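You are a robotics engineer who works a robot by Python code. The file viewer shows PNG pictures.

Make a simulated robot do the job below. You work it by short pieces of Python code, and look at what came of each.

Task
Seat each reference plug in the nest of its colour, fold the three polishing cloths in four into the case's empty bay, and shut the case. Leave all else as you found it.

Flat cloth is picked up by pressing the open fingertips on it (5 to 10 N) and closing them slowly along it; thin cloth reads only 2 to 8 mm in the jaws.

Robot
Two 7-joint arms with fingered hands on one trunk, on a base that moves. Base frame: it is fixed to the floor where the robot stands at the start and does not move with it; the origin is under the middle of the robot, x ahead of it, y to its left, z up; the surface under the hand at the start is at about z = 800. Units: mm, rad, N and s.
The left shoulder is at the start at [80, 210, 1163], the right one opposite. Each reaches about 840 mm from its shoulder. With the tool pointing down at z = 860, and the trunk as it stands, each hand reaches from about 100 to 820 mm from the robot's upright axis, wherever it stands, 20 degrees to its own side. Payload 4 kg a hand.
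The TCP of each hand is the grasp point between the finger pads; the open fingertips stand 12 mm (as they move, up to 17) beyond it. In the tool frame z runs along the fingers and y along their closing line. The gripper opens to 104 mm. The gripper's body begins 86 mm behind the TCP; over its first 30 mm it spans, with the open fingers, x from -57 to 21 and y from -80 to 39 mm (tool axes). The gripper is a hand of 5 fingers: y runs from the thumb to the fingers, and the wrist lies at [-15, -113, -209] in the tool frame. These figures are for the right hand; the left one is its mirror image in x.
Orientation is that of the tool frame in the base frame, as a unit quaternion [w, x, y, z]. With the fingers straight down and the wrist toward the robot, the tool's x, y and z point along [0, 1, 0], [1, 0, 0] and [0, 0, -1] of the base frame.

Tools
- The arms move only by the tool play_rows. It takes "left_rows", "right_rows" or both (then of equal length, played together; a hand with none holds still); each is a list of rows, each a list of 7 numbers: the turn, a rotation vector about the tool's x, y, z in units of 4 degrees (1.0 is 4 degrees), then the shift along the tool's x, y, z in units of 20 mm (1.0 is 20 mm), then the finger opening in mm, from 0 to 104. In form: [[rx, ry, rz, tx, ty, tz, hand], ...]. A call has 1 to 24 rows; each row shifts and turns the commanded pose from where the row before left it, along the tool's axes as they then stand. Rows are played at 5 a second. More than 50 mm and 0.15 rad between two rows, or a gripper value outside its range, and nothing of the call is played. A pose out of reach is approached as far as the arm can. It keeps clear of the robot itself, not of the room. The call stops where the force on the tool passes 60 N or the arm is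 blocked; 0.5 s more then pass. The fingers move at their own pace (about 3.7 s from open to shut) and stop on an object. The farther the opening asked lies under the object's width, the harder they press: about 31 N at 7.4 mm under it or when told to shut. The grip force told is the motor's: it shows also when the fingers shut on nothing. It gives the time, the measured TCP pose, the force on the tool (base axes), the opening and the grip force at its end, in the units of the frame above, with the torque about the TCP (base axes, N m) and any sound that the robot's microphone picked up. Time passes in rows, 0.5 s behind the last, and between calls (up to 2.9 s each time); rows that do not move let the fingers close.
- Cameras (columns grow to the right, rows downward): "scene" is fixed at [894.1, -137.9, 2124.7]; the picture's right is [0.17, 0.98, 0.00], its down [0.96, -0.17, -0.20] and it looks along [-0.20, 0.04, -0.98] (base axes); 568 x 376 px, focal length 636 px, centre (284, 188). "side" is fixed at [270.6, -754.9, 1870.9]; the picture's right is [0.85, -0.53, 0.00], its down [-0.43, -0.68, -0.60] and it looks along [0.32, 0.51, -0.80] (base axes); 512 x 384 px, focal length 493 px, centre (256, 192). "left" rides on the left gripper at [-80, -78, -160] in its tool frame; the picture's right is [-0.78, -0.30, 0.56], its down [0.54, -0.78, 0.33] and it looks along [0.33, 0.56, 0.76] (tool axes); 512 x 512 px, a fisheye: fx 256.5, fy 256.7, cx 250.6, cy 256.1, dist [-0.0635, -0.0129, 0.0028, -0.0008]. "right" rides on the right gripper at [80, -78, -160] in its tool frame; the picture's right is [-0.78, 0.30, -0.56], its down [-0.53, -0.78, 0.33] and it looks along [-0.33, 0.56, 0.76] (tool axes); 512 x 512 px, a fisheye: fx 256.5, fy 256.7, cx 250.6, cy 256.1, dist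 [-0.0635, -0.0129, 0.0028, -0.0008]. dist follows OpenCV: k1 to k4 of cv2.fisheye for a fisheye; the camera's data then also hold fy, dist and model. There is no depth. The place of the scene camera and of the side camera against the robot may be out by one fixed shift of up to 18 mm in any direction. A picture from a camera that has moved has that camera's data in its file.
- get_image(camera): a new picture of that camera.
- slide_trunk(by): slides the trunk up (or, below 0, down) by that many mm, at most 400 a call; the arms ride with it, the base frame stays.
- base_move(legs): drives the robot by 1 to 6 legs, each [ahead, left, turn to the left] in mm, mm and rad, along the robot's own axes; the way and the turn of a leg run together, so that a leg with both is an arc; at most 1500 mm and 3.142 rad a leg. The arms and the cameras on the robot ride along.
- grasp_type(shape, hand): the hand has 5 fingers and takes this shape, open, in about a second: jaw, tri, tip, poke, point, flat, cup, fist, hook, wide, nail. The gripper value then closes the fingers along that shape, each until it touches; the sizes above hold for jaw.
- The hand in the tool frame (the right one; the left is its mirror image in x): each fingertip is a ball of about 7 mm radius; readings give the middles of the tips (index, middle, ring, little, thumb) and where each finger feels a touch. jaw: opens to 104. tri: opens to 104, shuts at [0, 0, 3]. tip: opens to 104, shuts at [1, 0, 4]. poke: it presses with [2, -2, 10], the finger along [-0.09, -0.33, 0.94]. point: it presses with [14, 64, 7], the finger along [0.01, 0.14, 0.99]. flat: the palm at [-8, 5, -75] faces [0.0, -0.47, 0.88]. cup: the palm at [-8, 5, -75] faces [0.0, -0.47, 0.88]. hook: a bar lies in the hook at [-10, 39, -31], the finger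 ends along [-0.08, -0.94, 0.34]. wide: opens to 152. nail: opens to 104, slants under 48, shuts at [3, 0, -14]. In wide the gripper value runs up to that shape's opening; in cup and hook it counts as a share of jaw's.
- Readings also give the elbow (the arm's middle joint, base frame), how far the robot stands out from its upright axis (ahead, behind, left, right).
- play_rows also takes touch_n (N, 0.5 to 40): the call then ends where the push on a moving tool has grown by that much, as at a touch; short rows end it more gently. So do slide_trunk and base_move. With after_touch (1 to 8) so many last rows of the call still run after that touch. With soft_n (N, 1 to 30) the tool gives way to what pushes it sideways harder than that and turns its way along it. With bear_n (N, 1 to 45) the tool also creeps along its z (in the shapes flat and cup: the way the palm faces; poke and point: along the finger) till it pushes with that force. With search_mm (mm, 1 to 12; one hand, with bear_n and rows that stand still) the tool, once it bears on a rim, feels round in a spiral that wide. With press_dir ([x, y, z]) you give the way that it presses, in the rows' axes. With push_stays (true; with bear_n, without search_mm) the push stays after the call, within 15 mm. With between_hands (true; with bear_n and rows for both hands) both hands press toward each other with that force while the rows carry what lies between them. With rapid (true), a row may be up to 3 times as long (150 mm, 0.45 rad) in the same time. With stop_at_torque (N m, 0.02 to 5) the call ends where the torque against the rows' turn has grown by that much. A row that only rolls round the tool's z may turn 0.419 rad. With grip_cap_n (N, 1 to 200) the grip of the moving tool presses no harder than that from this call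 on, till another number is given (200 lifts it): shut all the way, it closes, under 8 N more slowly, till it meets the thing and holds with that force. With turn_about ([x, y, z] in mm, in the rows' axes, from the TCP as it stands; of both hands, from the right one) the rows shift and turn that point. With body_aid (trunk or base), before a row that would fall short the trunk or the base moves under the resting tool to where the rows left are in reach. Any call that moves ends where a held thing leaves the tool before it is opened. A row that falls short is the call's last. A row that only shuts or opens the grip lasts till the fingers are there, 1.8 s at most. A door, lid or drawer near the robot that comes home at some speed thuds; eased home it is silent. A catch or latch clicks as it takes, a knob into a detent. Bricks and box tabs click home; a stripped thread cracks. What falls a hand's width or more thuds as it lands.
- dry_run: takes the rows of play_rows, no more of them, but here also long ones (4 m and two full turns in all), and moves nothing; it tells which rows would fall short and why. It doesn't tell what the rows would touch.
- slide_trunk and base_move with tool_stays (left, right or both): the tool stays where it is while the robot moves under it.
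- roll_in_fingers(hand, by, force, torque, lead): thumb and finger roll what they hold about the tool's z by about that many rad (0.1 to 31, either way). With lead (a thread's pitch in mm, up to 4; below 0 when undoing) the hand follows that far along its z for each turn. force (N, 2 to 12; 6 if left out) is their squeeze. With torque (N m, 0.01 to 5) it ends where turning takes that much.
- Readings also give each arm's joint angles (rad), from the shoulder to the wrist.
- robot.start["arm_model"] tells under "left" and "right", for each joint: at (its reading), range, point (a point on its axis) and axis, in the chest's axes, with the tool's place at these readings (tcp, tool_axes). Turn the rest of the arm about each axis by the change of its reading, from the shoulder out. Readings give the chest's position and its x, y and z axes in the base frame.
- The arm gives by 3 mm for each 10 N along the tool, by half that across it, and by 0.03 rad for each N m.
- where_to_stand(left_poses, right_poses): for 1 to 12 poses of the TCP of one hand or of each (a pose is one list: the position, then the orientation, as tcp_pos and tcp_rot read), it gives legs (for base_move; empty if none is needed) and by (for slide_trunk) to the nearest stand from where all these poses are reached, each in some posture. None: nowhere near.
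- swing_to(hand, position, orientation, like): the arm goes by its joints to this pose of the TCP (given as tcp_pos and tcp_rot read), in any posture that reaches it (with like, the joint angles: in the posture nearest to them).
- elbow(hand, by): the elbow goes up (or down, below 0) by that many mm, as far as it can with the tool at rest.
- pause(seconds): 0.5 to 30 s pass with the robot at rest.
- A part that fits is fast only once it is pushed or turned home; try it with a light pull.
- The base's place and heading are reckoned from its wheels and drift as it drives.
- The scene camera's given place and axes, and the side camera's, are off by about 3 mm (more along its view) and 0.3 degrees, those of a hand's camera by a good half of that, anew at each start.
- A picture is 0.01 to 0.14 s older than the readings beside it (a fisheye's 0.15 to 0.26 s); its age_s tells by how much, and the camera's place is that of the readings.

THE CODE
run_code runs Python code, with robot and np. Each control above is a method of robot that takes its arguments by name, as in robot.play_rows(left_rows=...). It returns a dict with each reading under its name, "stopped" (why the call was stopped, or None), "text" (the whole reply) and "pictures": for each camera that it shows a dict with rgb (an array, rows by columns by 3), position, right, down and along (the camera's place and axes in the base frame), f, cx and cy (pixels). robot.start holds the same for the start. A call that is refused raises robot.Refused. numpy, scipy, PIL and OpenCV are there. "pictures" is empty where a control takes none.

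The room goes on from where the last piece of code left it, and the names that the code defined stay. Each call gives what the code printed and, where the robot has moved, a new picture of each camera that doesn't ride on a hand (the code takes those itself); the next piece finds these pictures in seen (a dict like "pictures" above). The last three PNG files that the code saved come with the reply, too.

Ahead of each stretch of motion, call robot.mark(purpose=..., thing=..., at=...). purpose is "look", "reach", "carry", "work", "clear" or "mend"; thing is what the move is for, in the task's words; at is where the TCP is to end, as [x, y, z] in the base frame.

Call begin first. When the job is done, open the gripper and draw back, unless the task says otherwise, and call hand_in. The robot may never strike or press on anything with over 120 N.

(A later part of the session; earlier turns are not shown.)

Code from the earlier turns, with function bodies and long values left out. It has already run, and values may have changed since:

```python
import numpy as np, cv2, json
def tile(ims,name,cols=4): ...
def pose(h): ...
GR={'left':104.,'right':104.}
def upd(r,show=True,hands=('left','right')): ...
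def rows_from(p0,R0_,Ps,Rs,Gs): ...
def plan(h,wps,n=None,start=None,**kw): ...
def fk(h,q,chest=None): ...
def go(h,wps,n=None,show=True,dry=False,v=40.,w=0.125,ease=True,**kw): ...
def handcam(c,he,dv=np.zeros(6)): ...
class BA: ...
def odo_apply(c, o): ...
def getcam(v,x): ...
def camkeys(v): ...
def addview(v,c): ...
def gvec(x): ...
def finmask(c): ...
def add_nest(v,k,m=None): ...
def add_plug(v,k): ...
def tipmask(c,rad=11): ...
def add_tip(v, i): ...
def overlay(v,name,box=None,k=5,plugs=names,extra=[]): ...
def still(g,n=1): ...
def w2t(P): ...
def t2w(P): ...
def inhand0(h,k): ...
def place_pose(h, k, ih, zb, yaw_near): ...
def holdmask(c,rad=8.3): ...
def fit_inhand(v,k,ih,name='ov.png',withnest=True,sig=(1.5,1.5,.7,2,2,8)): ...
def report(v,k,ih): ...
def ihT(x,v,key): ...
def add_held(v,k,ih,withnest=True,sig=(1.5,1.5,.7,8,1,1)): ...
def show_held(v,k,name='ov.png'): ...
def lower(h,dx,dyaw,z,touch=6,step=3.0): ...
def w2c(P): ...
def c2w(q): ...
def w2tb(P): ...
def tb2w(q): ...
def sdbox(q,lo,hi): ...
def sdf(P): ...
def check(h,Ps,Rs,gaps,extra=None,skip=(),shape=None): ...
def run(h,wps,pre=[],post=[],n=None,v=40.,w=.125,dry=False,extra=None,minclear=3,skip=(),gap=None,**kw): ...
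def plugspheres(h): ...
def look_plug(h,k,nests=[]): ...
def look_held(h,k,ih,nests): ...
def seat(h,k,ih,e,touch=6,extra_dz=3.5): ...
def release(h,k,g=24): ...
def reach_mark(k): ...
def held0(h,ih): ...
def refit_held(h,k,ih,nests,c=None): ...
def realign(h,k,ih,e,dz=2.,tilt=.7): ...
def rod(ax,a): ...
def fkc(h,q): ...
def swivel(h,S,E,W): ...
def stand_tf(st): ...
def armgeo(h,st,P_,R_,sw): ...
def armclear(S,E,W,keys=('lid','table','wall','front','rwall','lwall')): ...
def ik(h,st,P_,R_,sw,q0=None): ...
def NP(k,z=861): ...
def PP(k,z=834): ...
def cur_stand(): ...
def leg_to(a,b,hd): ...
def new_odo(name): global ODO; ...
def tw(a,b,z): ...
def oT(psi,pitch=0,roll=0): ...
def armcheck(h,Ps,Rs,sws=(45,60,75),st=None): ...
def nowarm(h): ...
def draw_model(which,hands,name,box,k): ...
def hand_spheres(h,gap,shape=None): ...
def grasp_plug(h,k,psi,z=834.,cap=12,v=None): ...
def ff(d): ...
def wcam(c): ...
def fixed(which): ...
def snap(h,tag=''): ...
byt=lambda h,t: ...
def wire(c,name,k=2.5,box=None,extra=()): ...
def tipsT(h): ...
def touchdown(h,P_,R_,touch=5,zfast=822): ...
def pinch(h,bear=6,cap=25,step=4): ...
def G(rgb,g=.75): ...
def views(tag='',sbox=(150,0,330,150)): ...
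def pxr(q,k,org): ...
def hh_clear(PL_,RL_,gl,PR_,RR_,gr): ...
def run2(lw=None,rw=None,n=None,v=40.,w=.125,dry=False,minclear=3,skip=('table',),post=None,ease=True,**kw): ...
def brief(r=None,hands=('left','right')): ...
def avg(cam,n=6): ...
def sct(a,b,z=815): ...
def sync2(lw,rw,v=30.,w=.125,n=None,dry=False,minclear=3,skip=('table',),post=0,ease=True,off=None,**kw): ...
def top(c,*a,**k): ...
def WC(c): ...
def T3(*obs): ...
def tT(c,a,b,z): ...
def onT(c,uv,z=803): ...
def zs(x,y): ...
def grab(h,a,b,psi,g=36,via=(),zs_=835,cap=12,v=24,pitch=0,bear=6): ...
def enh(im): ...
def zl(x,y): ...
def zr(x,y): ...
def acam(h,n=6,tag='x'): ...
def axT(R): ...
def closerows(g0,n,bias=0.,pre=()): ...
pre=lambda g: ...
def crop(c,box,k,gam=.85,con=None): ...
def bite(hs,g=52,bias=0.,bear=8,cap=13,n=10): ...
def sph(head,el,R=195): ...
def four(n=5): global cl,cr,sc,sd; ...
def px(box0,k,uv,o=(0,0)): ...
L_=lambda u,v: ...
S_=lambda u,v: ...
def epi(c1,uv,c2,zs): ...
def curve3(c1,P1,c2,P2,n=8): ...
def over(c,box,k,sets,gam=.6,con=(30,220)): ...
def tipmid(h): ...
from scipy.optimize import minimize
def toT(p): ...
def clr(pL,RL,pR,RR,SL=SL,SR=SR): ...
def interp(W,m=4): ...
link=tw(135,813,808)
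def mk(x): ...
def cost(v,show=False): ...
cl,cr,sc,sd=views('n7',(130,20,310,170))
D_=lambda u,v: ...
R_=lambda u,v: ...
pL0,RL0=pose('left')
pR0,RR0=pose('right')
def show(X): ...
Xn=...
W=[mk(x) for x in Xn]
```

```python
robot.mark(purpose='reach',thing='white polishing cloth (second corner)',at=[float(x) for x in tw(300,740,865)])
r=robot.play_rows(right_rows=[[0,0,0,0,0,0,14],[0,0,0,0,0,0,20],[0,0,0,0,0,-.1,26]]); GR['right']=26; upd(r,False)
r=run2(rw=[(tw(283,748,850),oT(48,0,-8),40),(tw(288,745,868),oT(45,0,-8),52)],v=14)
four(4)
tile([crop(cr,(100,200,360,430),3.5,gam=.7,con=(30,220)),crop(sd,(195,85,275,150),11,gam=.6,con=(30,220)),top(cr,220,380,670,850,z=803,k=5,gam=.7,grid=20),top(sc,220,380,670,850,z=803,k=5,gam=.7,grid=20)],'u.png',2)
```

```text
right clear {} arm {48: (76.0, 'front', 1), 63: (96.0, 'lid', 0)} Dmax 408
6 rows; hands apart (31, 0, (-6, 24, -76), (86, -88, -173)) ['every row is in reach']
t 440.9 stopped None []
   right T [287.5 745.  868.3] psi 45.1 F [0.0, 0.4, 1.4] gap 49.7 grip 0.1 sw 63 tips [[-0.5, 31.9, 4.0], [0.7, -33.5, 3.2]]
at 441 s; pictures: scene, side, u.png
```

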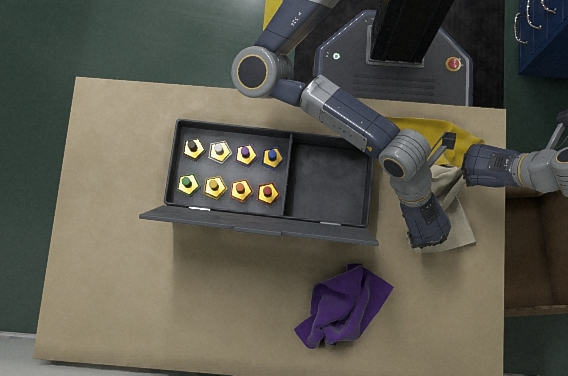

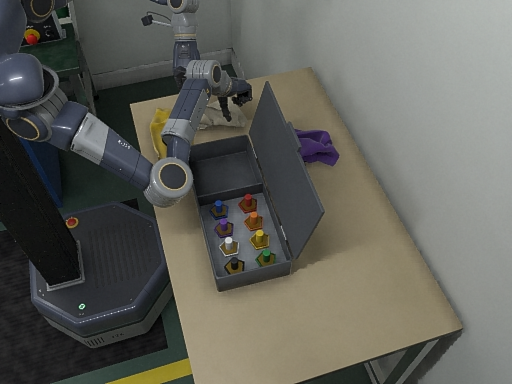

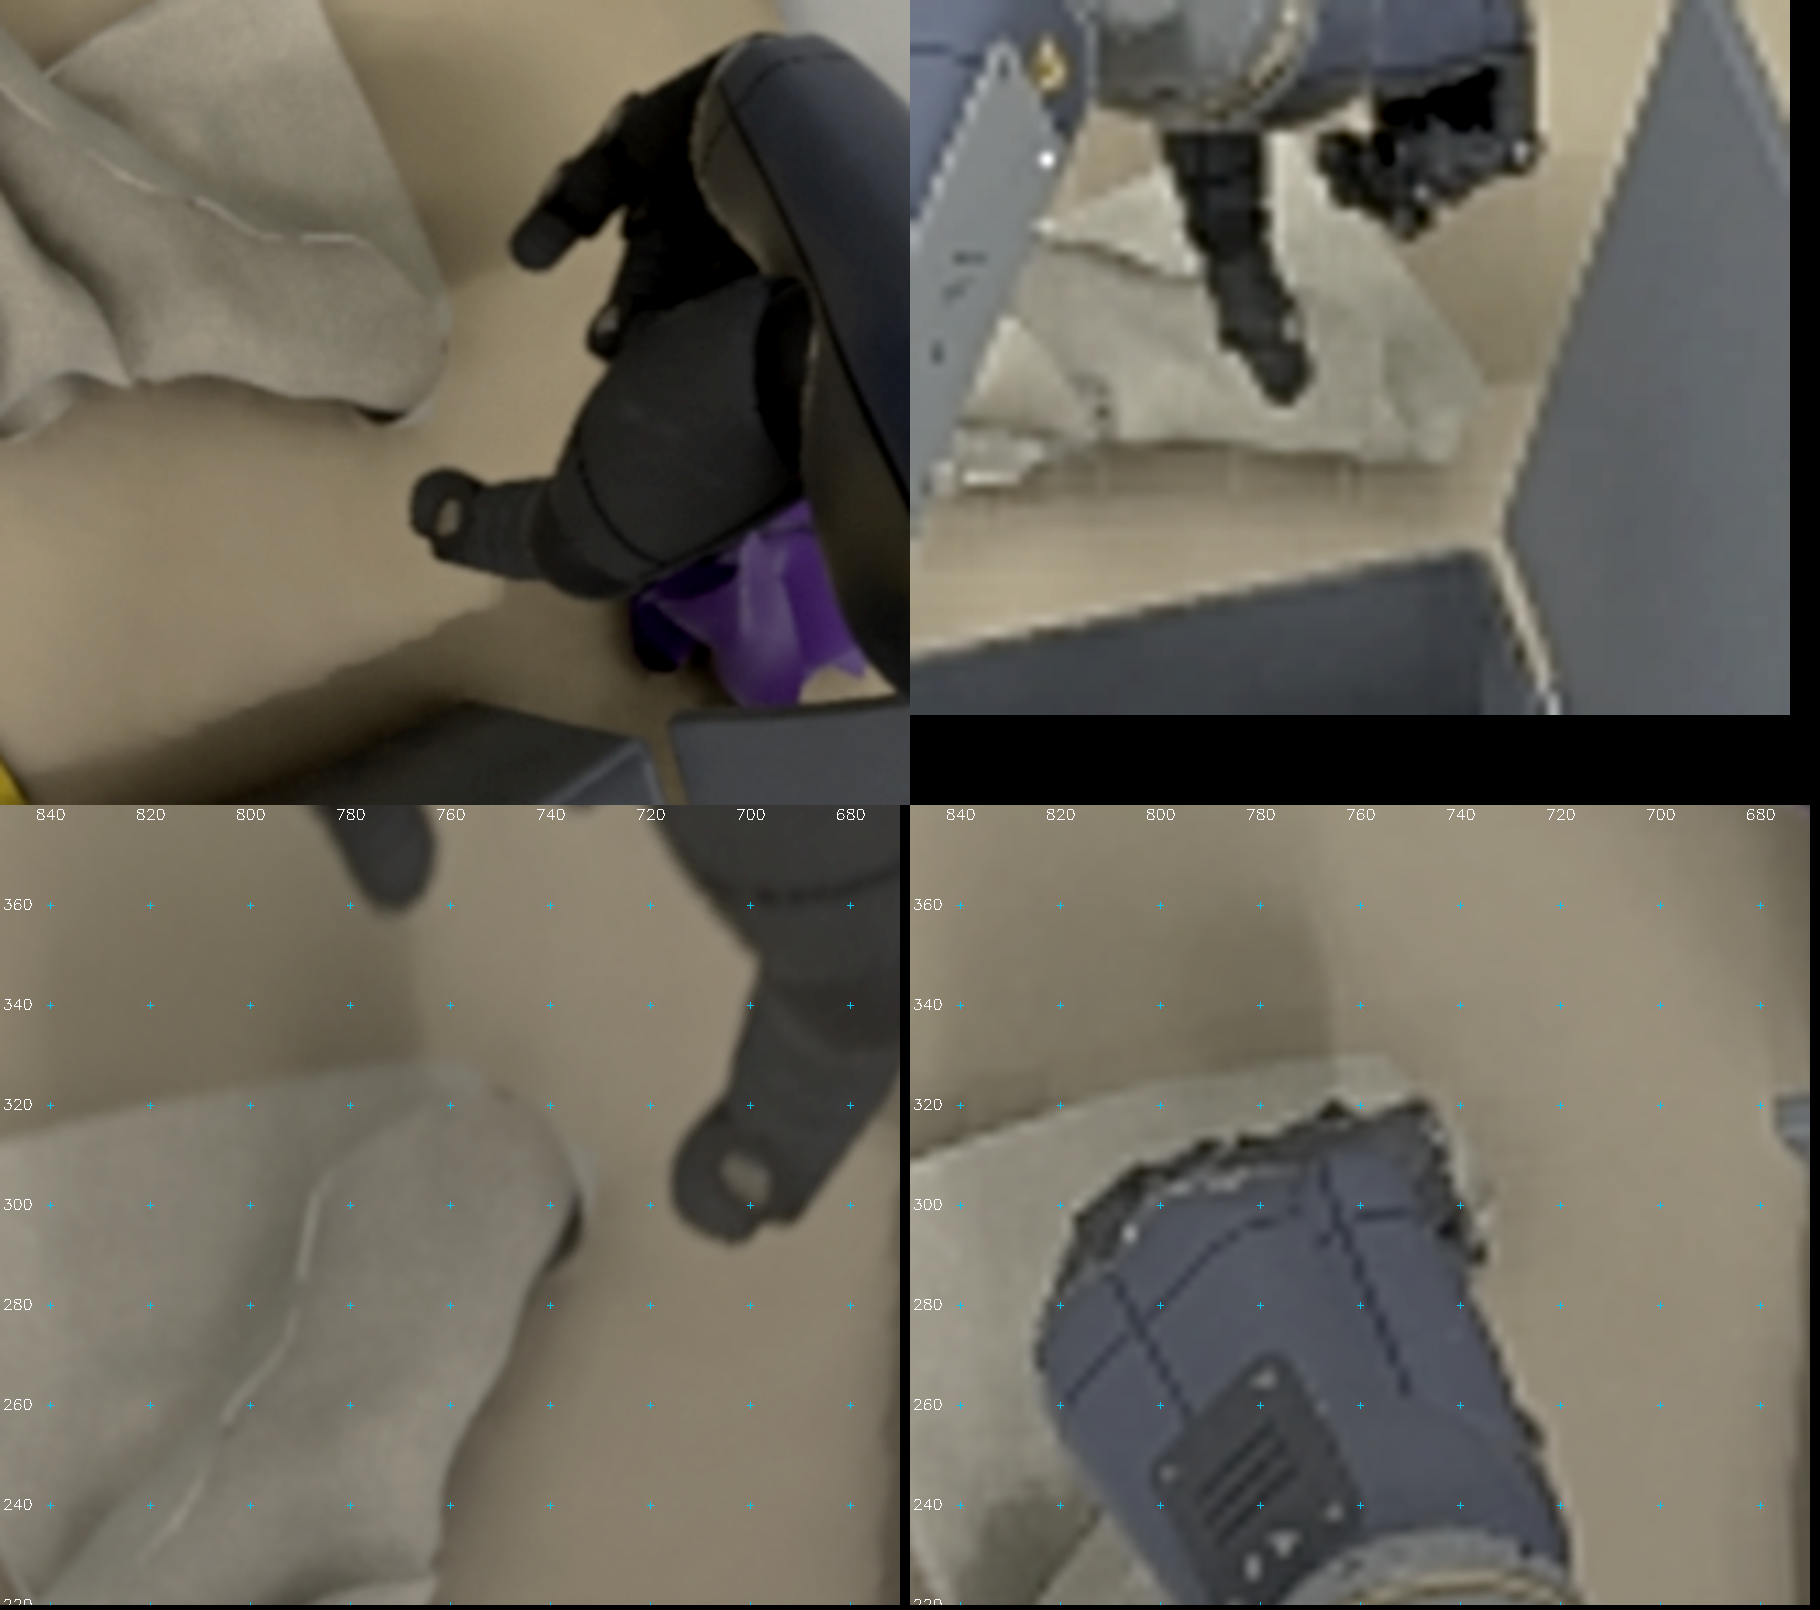

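```python
cr['rgb']=avg('right',16)
tile([crop(cr,(130,210,260,340),7.3,gam=.7,con=(90,200)),crop(cr,(20,130,260,370),4,gam=.7,con=(60,200))],'u.png',2)
```

```text
at 441 s; pictures: u.png
```

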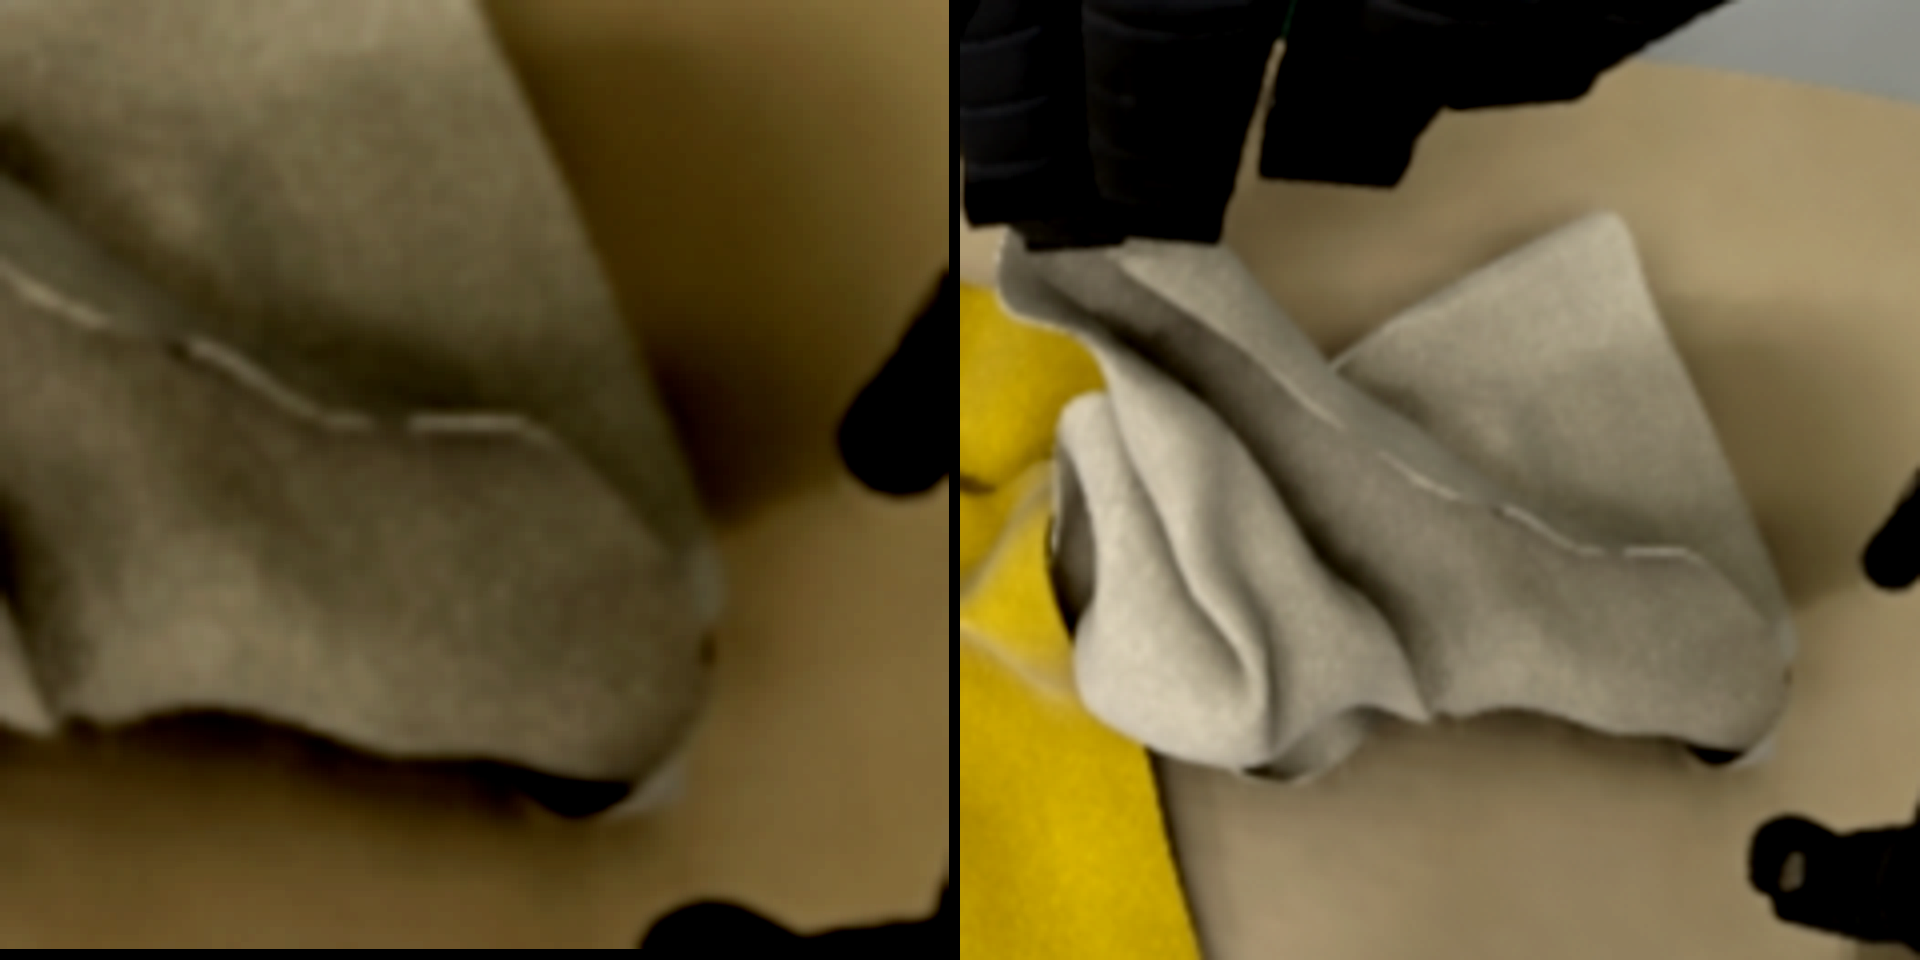

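```python
robot.mark(purpose='mend',thing='white polishing cloth (unroll its corner)',at=[float(x) for x in tw(160,852,972)])
r=run2(lw=[(tw(160,852,972),oT(-106),0)],v=14,post={'left':still(0,2)},minclear=5)
four(5)
tile([crop(cr,(110,190,280,360),5.4,gam=.7,con=(70,210)),crop(sd,(195,85,265,145),13,gam=.6,con=(30,220))],'u.png',2)
```

```text
left clear {} arm {65: (261.0, 'table', 0), 80: (261.0, 'table', 0)} Dmax 394
8 rows; hands apart (24, 4, (17, 24, -76), (86, -88, -173)) ['every row is in reach']
t 442.9 stopped None []
   left T [159.6 851.6 971.8] psi -105.9 F [-0.2, 2.2, -2.7] gap 7.2 grip 13.2 sw 81 tips [[-0.9, 7.1, 3.2], [-1.7, -6.0, 1.1]]
at 443 s; pictures: scene, side, u.png
```

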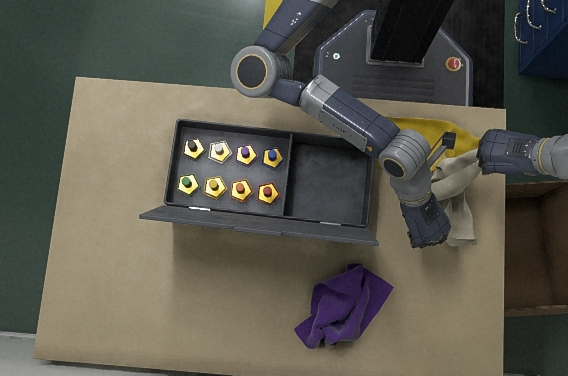

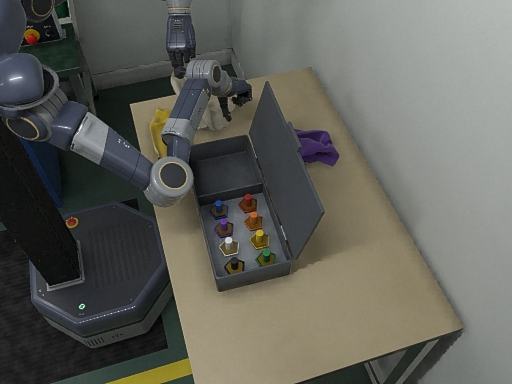

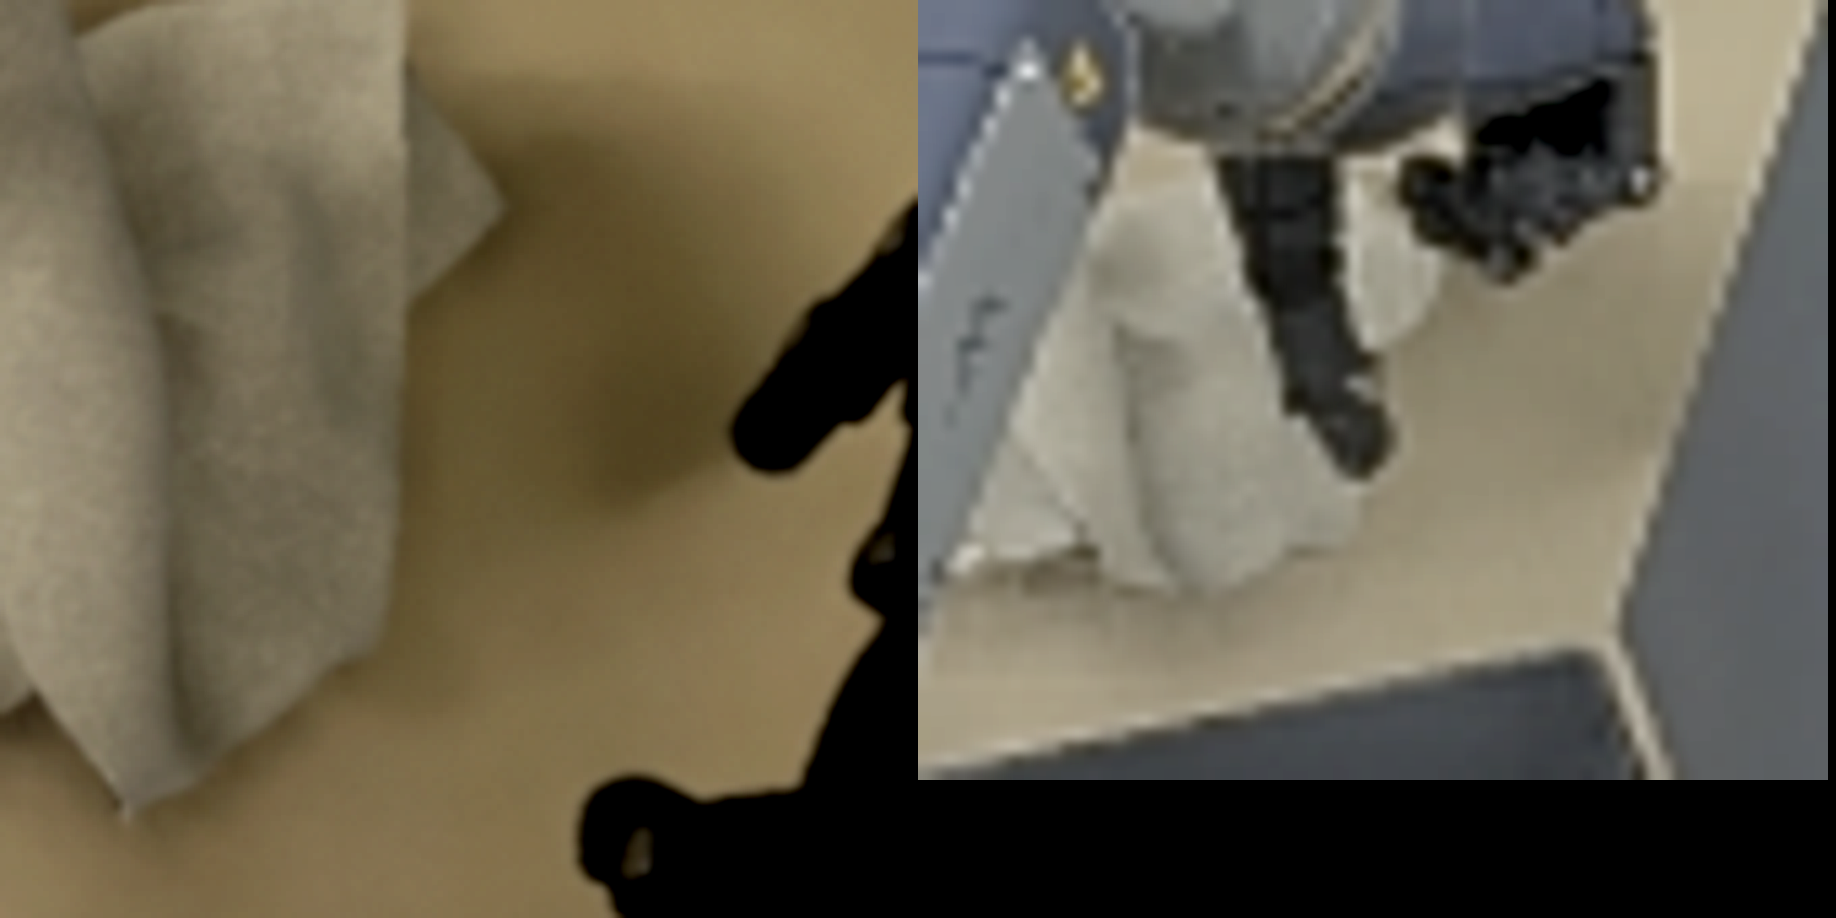

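```python
tile([crop(cr,(10,130,290,400),3.3,gam=.7,con=(50,210)),top(cr,160,340,690,880,z=803,k=4.8,gam=.7,grid=20)],'u.png',2)
tile([crop(cl,(200,180,440,420),3.8,gam=.7,con=(30,220)),crop(sc,(400,140,500,260),7.5,gam=.7,con=(30,220))],'t.png',2)
```

```text
at 443 s; pictures: u.png, t.png
```

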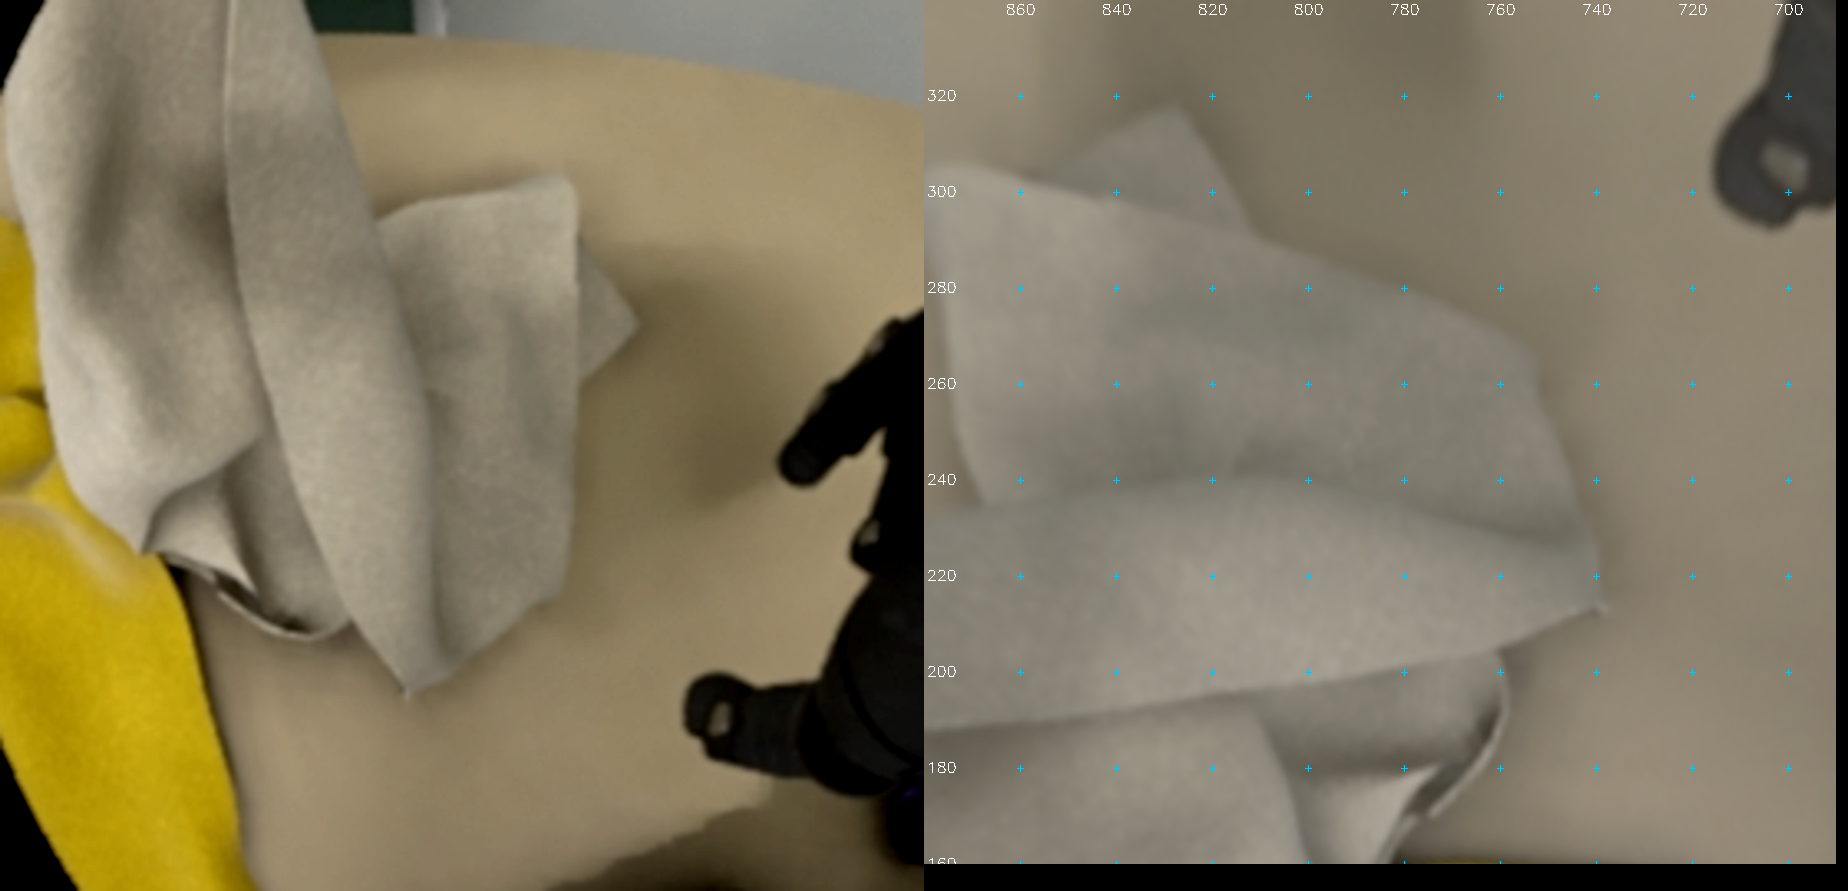

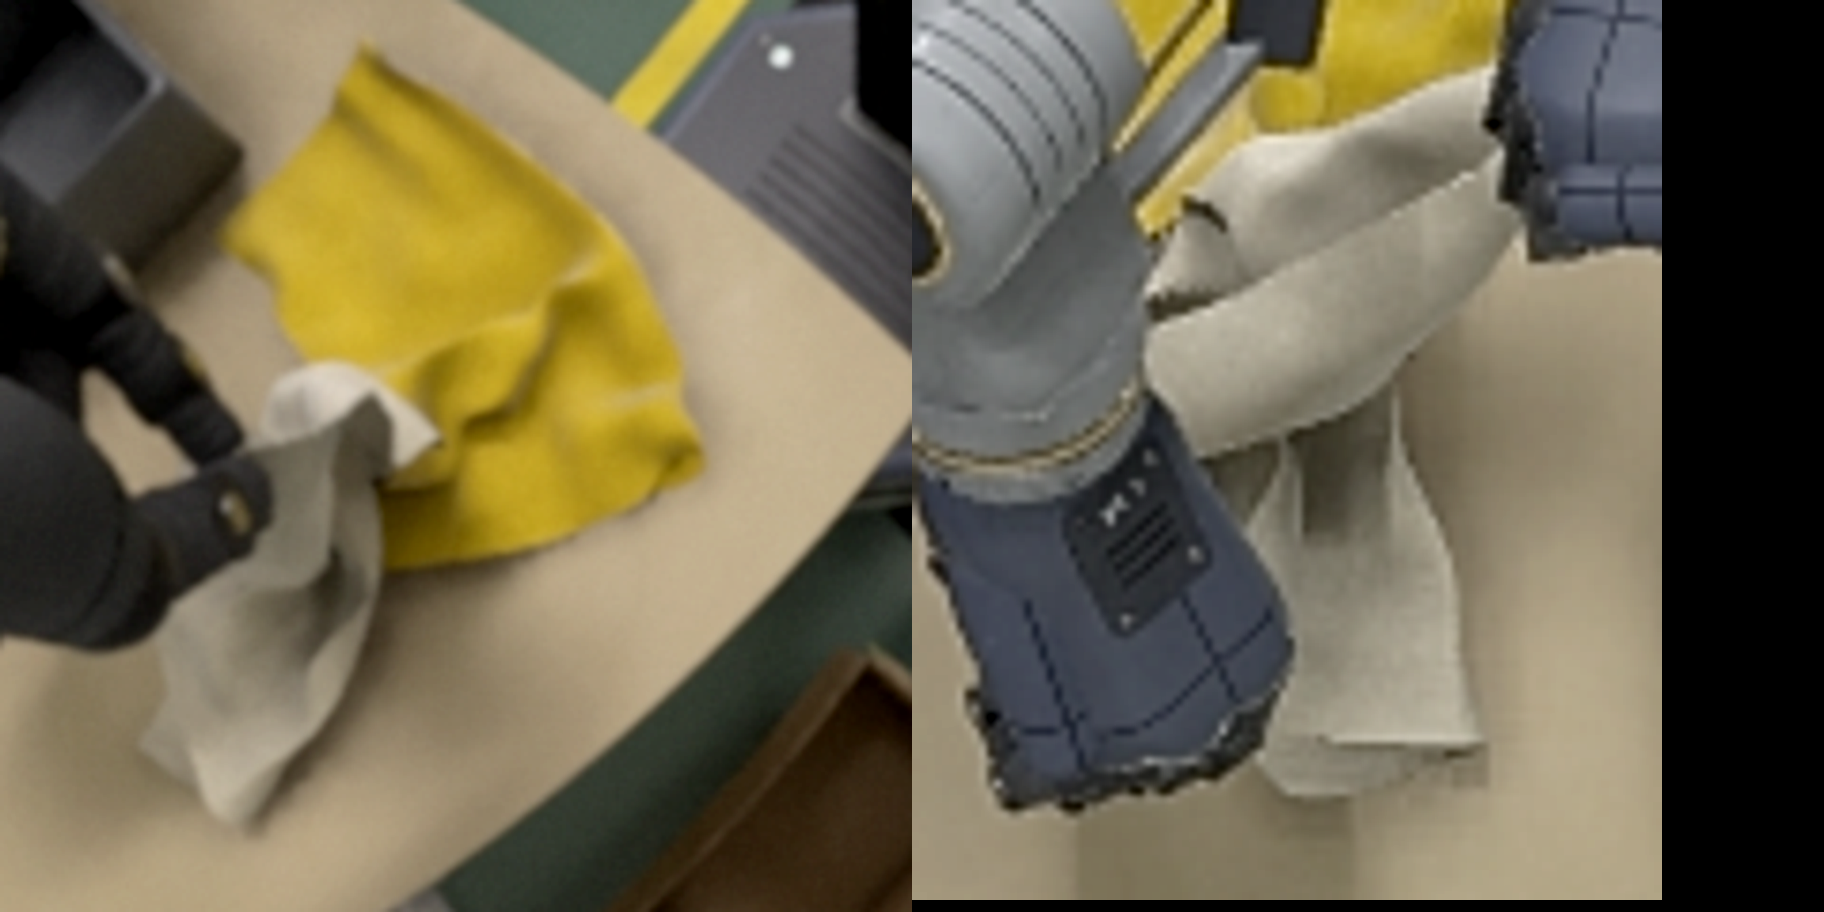

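```python
R_=lambda u,v:px((10,130),3.3,(u,v)); S_=lambda u,v:px((400,140),7.5,(u,v),(912,0)); D_=lambda u,v:px((195,85),13,(u,v),(918,0)); L_=lambda u,v:px((200,180),3.8,(u,v))
print('tip',T3((cr,R_(408,692)),(sd,D_(1180,592))))
print('v2',T3((cr,R_(562,590)),(sd,D_(1355,543))))
print('fold end',T3((cr,R_(570,180)),(sc,S_(1482,742)),(cl,L_(245,825))))
print('W3',T3((cr,R_(638,322)),(cl,L_(142,745))))
hem=curve3(cr,[R_(*p) for p in [(232,0),(225,160),(245,310),(295,490),(355,625),(408,692)]],sc,[S_(*p) for p in [(1495,150),(1470,175),(1330,250),(1230,305),(1150,325),(1080,360)]],7)
cr['rgb']=avg('right',20); sd['rgb']=avg('side',30)
tile([crop(cr,(110,285,200,355),10,gam=.7,con=(110,190)),crop(sd,(205,110,240,137),26,gam=.6,con=(110,210))],'u.png',2)
```

```text
tip (array([213.8, 740. , 808.3]), array([ 1.1, -0.4, -3.4,  1.6]))
v2 (array([268.6, 753.6, 800.1]), array([ 0. , -0. , -0.1,  0. ]))
fold end (array([296. , 875.3, 811.9]), array([-2.5, -0.2,  0.2,  1.3, -2.8,  0.4]))
W3 (array([309.7, 824.8, 814.4]), array([ 0., -0.,  0., -0.]))
(array([171. , 828.5, 944.4]), array([-0., -0., -0.,  0.]))
(array([173.3, 822.5, 927.8]), array([-0. , -0. , -0.1,  0.1]))
(array([176.8, 814.3, 909.4]), array([-0.1, -0.1, -0.4,  0.2]))
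(array([182. , 803.7, 887. ]), array([ 0. ,  0.1,  0.4, -0.1]))
(array([188.4, 788.6, 861.6]), array([-0. , -0. , -0.1, -0. ]))
(array([195. , 767.1, 849.5]), array([ 0. , -0. , -0.1, -0. ]))
(array([201.2, 746. , 859.2]), array([ 0.4, -1.1, -2.9, -2.1]))
at 443 s; pictures: u.png
```

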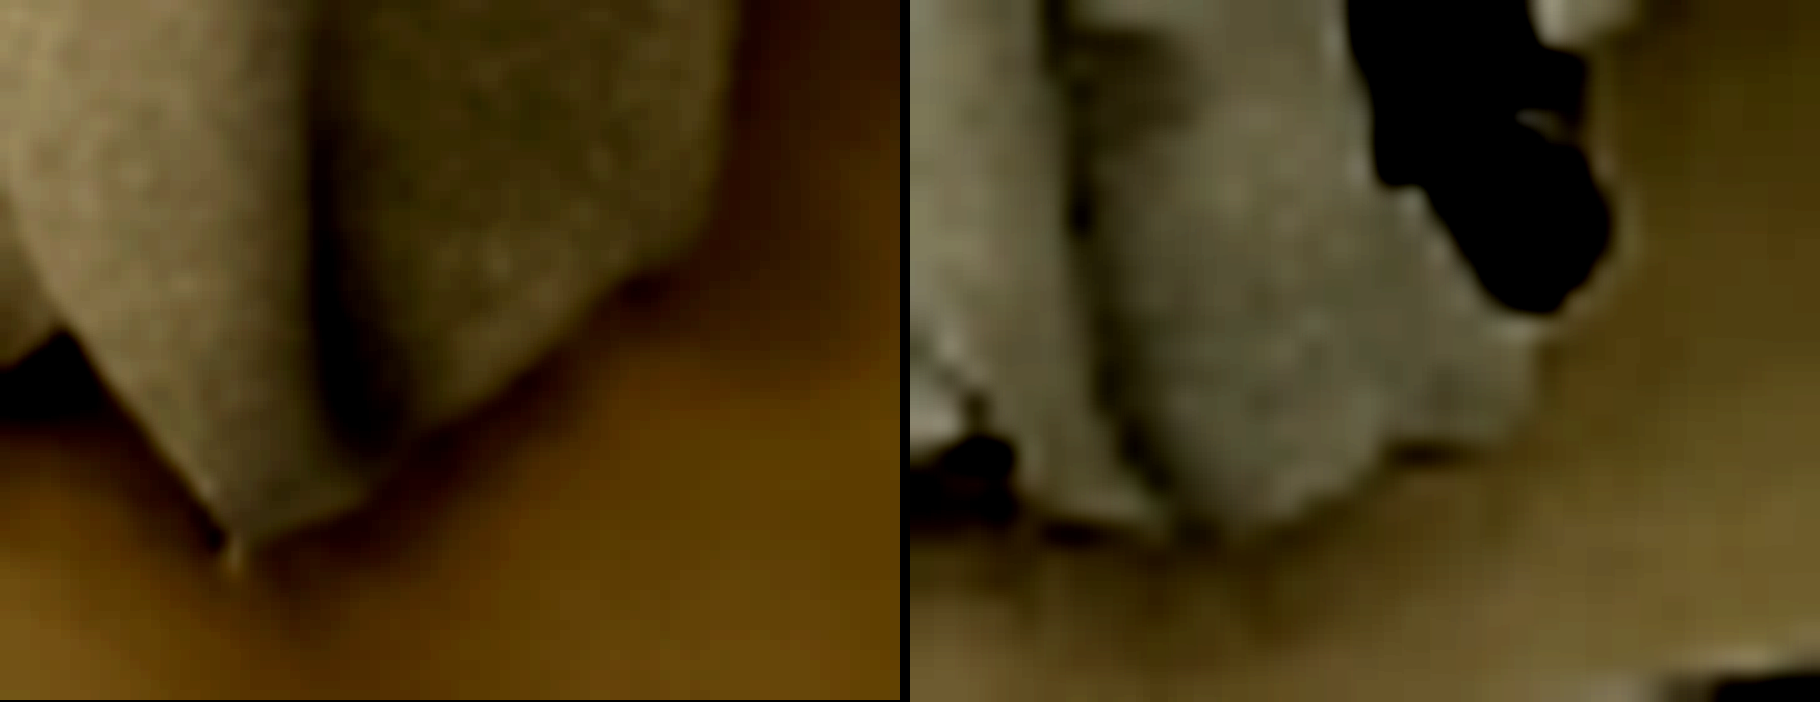

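```python
R2=lambda u,v:px((110,285),10,(u,v)); D2=lambda u,v:px((205,110),26,(u,v),(910,0))
for nm,a_,b_ in [('tip',(232,540),(1035,515)),('tip2',(235,570),(1035,530)),('valley',(370,505),(1170,530)),('crest',(500,395),(1270,520)),('crest2',(610,285),(1385,450)),('v2',(700,245),(1515,440))]:
    print(nm,T3((cr,R2(*a_)),(sd,D2(*b_))))
e=curve3(cr,[R2(*p) for p in [(232,540),(370,505),(500,395),(610,285),(700,245)]],sd,[D2(*p) for p in [(1020,500),(1060,520),(1170,530),(1270,520),(1330,495),(1385,450),(1515,440),(1530,400)]],8)
sc['rgb']=avg('scene',16)
```

```text
tip (array([210.1, 741.6, 818.2]), array([-0.1,  0. ,  0.3, -0.1]))
tip2 (array([209.5, 739.3, 818.3]), array([-0.1,  0. ,  0.3, -0.1]))
valley (array([224.5, 740.5, 812.1]), array([-0. ,  0. ,  0.1, -0.1]))
crest (array([240.8, 745.6, 806.7]), array([-0.4,  0.2,  1.3, -0.8]))
crest2 (array([254.7, 752.1, 806.4]), array([-0.3,  0.1,  0.8, -0.6]))
v2 (array([267.7, 753.1, 800.6]), array([-0. ,  0. ,  0.1, -0. ]))
(array([210.3, 741.6, 817.9]), array([ 0., -0., -0.,  0.]))
(array([218.5, 740.9, 813.9]), array([ 0., -0., -0.,  0.]))
(array([226.5, 741. , 811.2]), array([-0. ,  0. ,  0.1, -0.1]))
(array([234.8, 743.3, 807.4]), array([-0. ,  0. ,  0.1, -0.1]))
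(array([242.7, 746. , 805.6]), array([-0. ,  0. ,  0.1, -0.1]))
(array([249.6, 749.5, 806. ]), array([ 0., -0., -0.,  0.]))
(array([258. , 752.2, 803.5]), array([-0. ,  0. ,  0.1, -0.1]))
(array([267.6, 753.1, 800.9]), array([ 0., -0., -0.,  0.]))
at 443 s; pictures: none, as the robot has not moved
```

```python
Rq=oT(13,0,12)
robot.mark(purpose='reach',thing='white polishing cloth (second corner)',at=[float(x) for x in tw(229.5,752,813)])
r=run2(rw=[(tw(240,738,858),oT(22,0,12),52),(tw(230,748,836),Rq,52),(tw(229.5,751,818),Rq,52)],v=16,minclear=6)
print(np.round(tipsT('right')[[0,4]]))
cr0=acam('right',3)
r=bite('right')
cr=acam('right',3)
tile([crop(cr0,(130,170,350,390),4,gam=.7,con=(30,220)),crop(cr,(130,170,350,390),4,gam=.7,con=(30,220))],'u.png',2)
```

```text
right clear {} arm {48: (78.0, 'front', 0), 63: (102.0, 'lwall', 9)} Dmax 395
10 rows; hands apart (15, 7, (-3, 28, -52), (86, -88, -173)) ['every row is in reach']
t 445.2 stopped None []
   right T [229.5 750.9 818. ] psi 12.8 F [0.1, 0.7, 2.0] gap 49.7 grip 0.0 sw 46 tips [[-0.5, 31.9, 4.0], [0.7, -33.5, 3.2]]
[[261. 758. 814.]
 [197. 745. 815.]]
t 452.5 stopped None []
   right T [229.8 753.6 810.7] psi 12.9 F [-1.2, 0.1, 8.6] gap 10.1 grip 13.7 sw 46 tips [[0.3, 7.4, 1.3], [1.5, -7.4, 0.5]]
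at 453 s; pictures: scene, side, u.png
```

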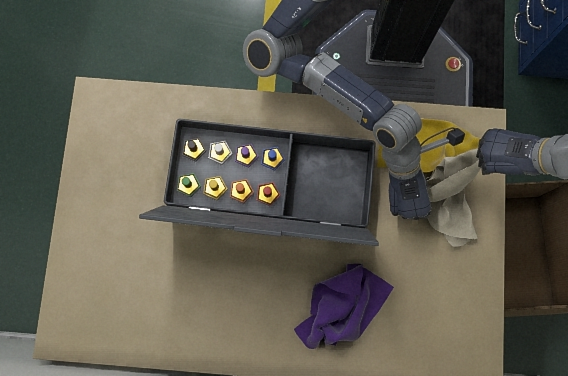

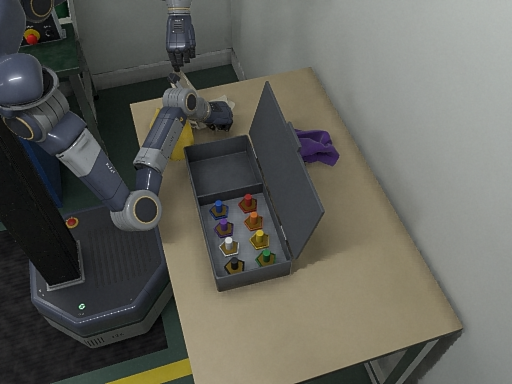

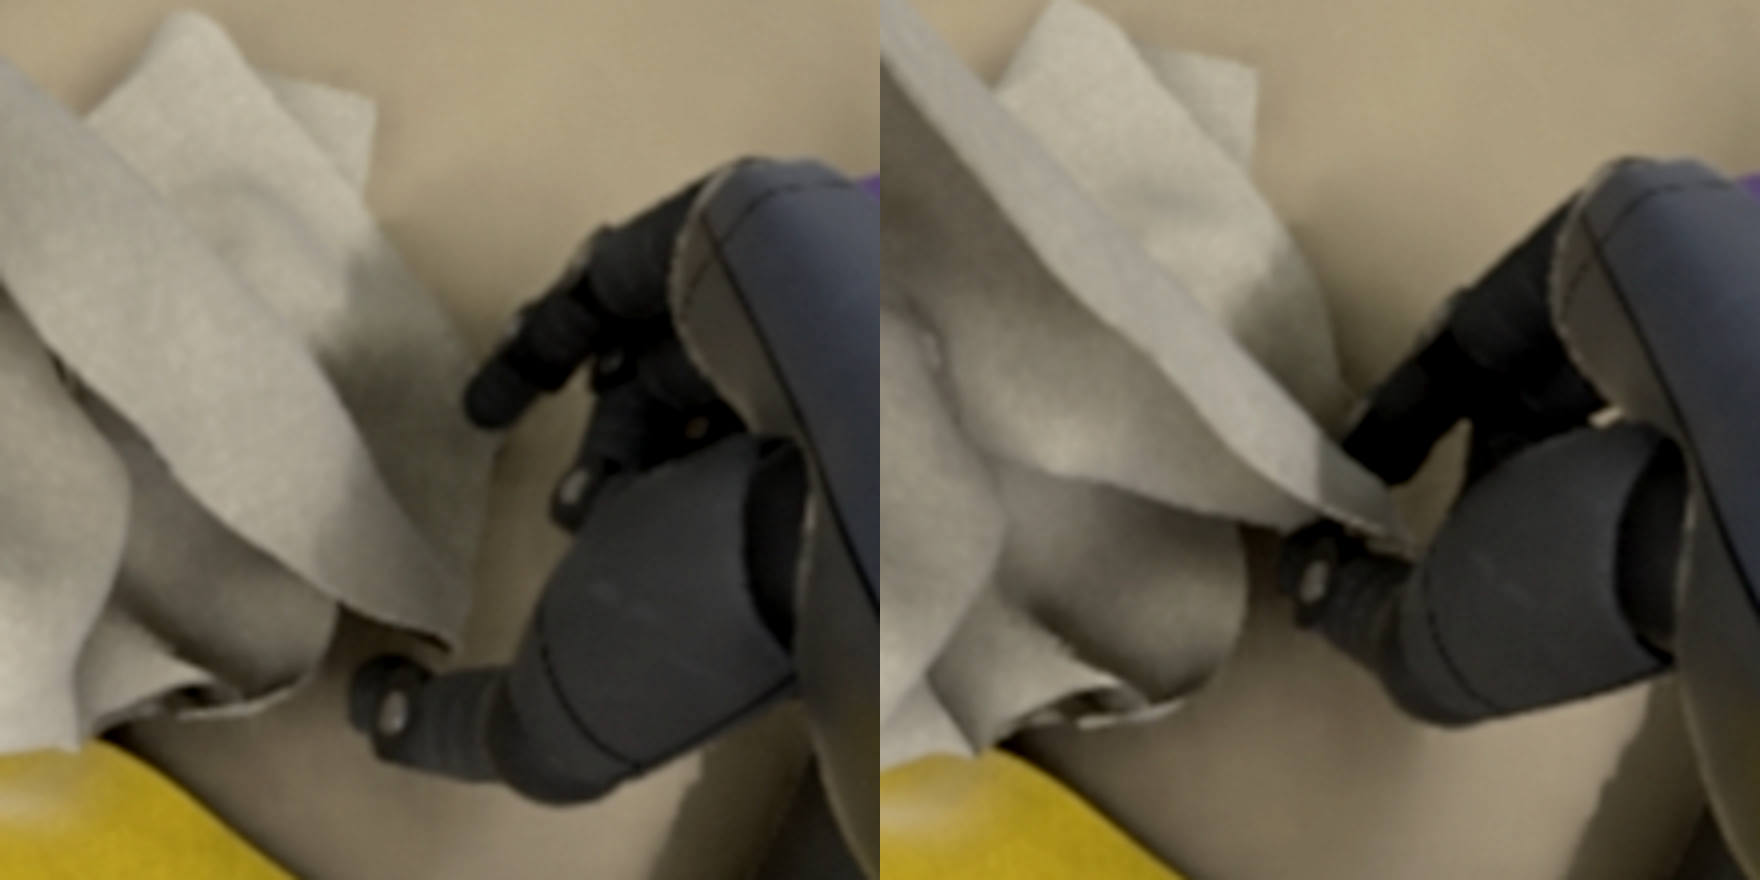

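```python
pL0,RL0=pose('left'); pR0,RR0=pose('right')
def optpath(x0,fin,dmax,dlmax,m=3,hhmin=20,envmin=20,w0=.004,dmin=None):
    x0=np.array(x0,float); n=len(x0)
    def cost(v):
        X=v.reshape(n,10); W=[(pL0,RL0,pR0,RR0)]+[mk(x) for x in X]+[mk(fin)]; c=0
        for i,(a,Ra,b,Rb) in enumerate(interp(W,m)):
            hh,env=clr(a,Ra,b,Rb); d=np.linalg.norm(a-b); dl=np.linalg.norm(a-link)
            c+=max(0,hhmin-hh)**2+(max(0,envmin-env)**2 if i>1 else 0)+4*max(0,d-dmax)**2+.05*max(0,(dmin or dmax-15)-d)**2+.5*max(0,dl-dlmax)**2
        return c+w0*np.sum((X-x0)**2)
    res=minimize(cost,x0.ravel(),method='L-BFGS-B',options=dict(maxiter=30,eps=.3)); return res.x.reshape(n,10)
fin=np.array([150,815,1000,-112, 330,742,1008,30,0,0.])
X=optpath([[160,852,975,-106, 245,748,840,16,0,12],[156,845,988,-108, 290,738,900,24,0,10],[152,830,996,-110, 320,738,960,30,0,5]],fin,197,195)
print(X.round()); Xn=np.vstack([X,fin]); show(Xn)
```

```text
[[ 161.  852.  974. -106.  244.  747.  840.   17.    2.   14.]
 [ 156.  845.  988. -108.  290.  738.  900.   25.    1.   11.]
 [ 152.  830.  996. -110.  320.  738.  960.   30.   -0.    5.]]
0 22 14 195 171
1 30 29 190 173
2 23 32 188 178
3 23 21 193 184
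4 26 24 191 187
5 35 28 195 190
6 37 43 193 191
7 39 53 194 193
at 453 s; pictures: none, as the robot has not moved
```

```python
W=[mk(x) for x in Xn]
robot.mark(purpose='work',thing='white polishing cloth (hang it open)',at=[float(x) for x in W[-1][2]])
r=sync2([(w[0],w[1],0) for w in W],[(w[2],w[3],0) for w in W],v=18,post=2,off={'right':(0,0,-3.5)})
cl,cr,sc,sd=views('n8',(130,20,310,170))
```

```text
left clear {} arm {66: (298.0, 'lid', 14), 81: (298.0, 'lid', 14)} Dmax 392
right clear {'lid': (21.0, 7, (-42, -5, -98))} arm {31: (63.0, 'table', 2), 46: (82.0, 'front', 6)} Dmax 432
15 rows; hands apart (20, 0, (10, 28, -45), (86, -88, -173)) TCP dist 188..201 ['every row is in reach']
t 456.1 stopped None []
   left T [ 149.9  815.8 1000.1] psi -112.1 F [1.9, 2.9, -0.1] gap 7.2 grip 13.2 sw 81 tips [[-0.9, 7.1, 3.2], [-1.7, -6.0, 1.1]]
   right T [ 329.8  741.7 1007.6] psi 30.0 F [0.3, -0.5, 1.0] gap 8.6 grip 6.1 sw 62 tips [[1.5, 7.7, 2.2], [0.8, -6.6, 2.1]]
at 456 s; pictures: scene, side, hands.png, fixed.png
```

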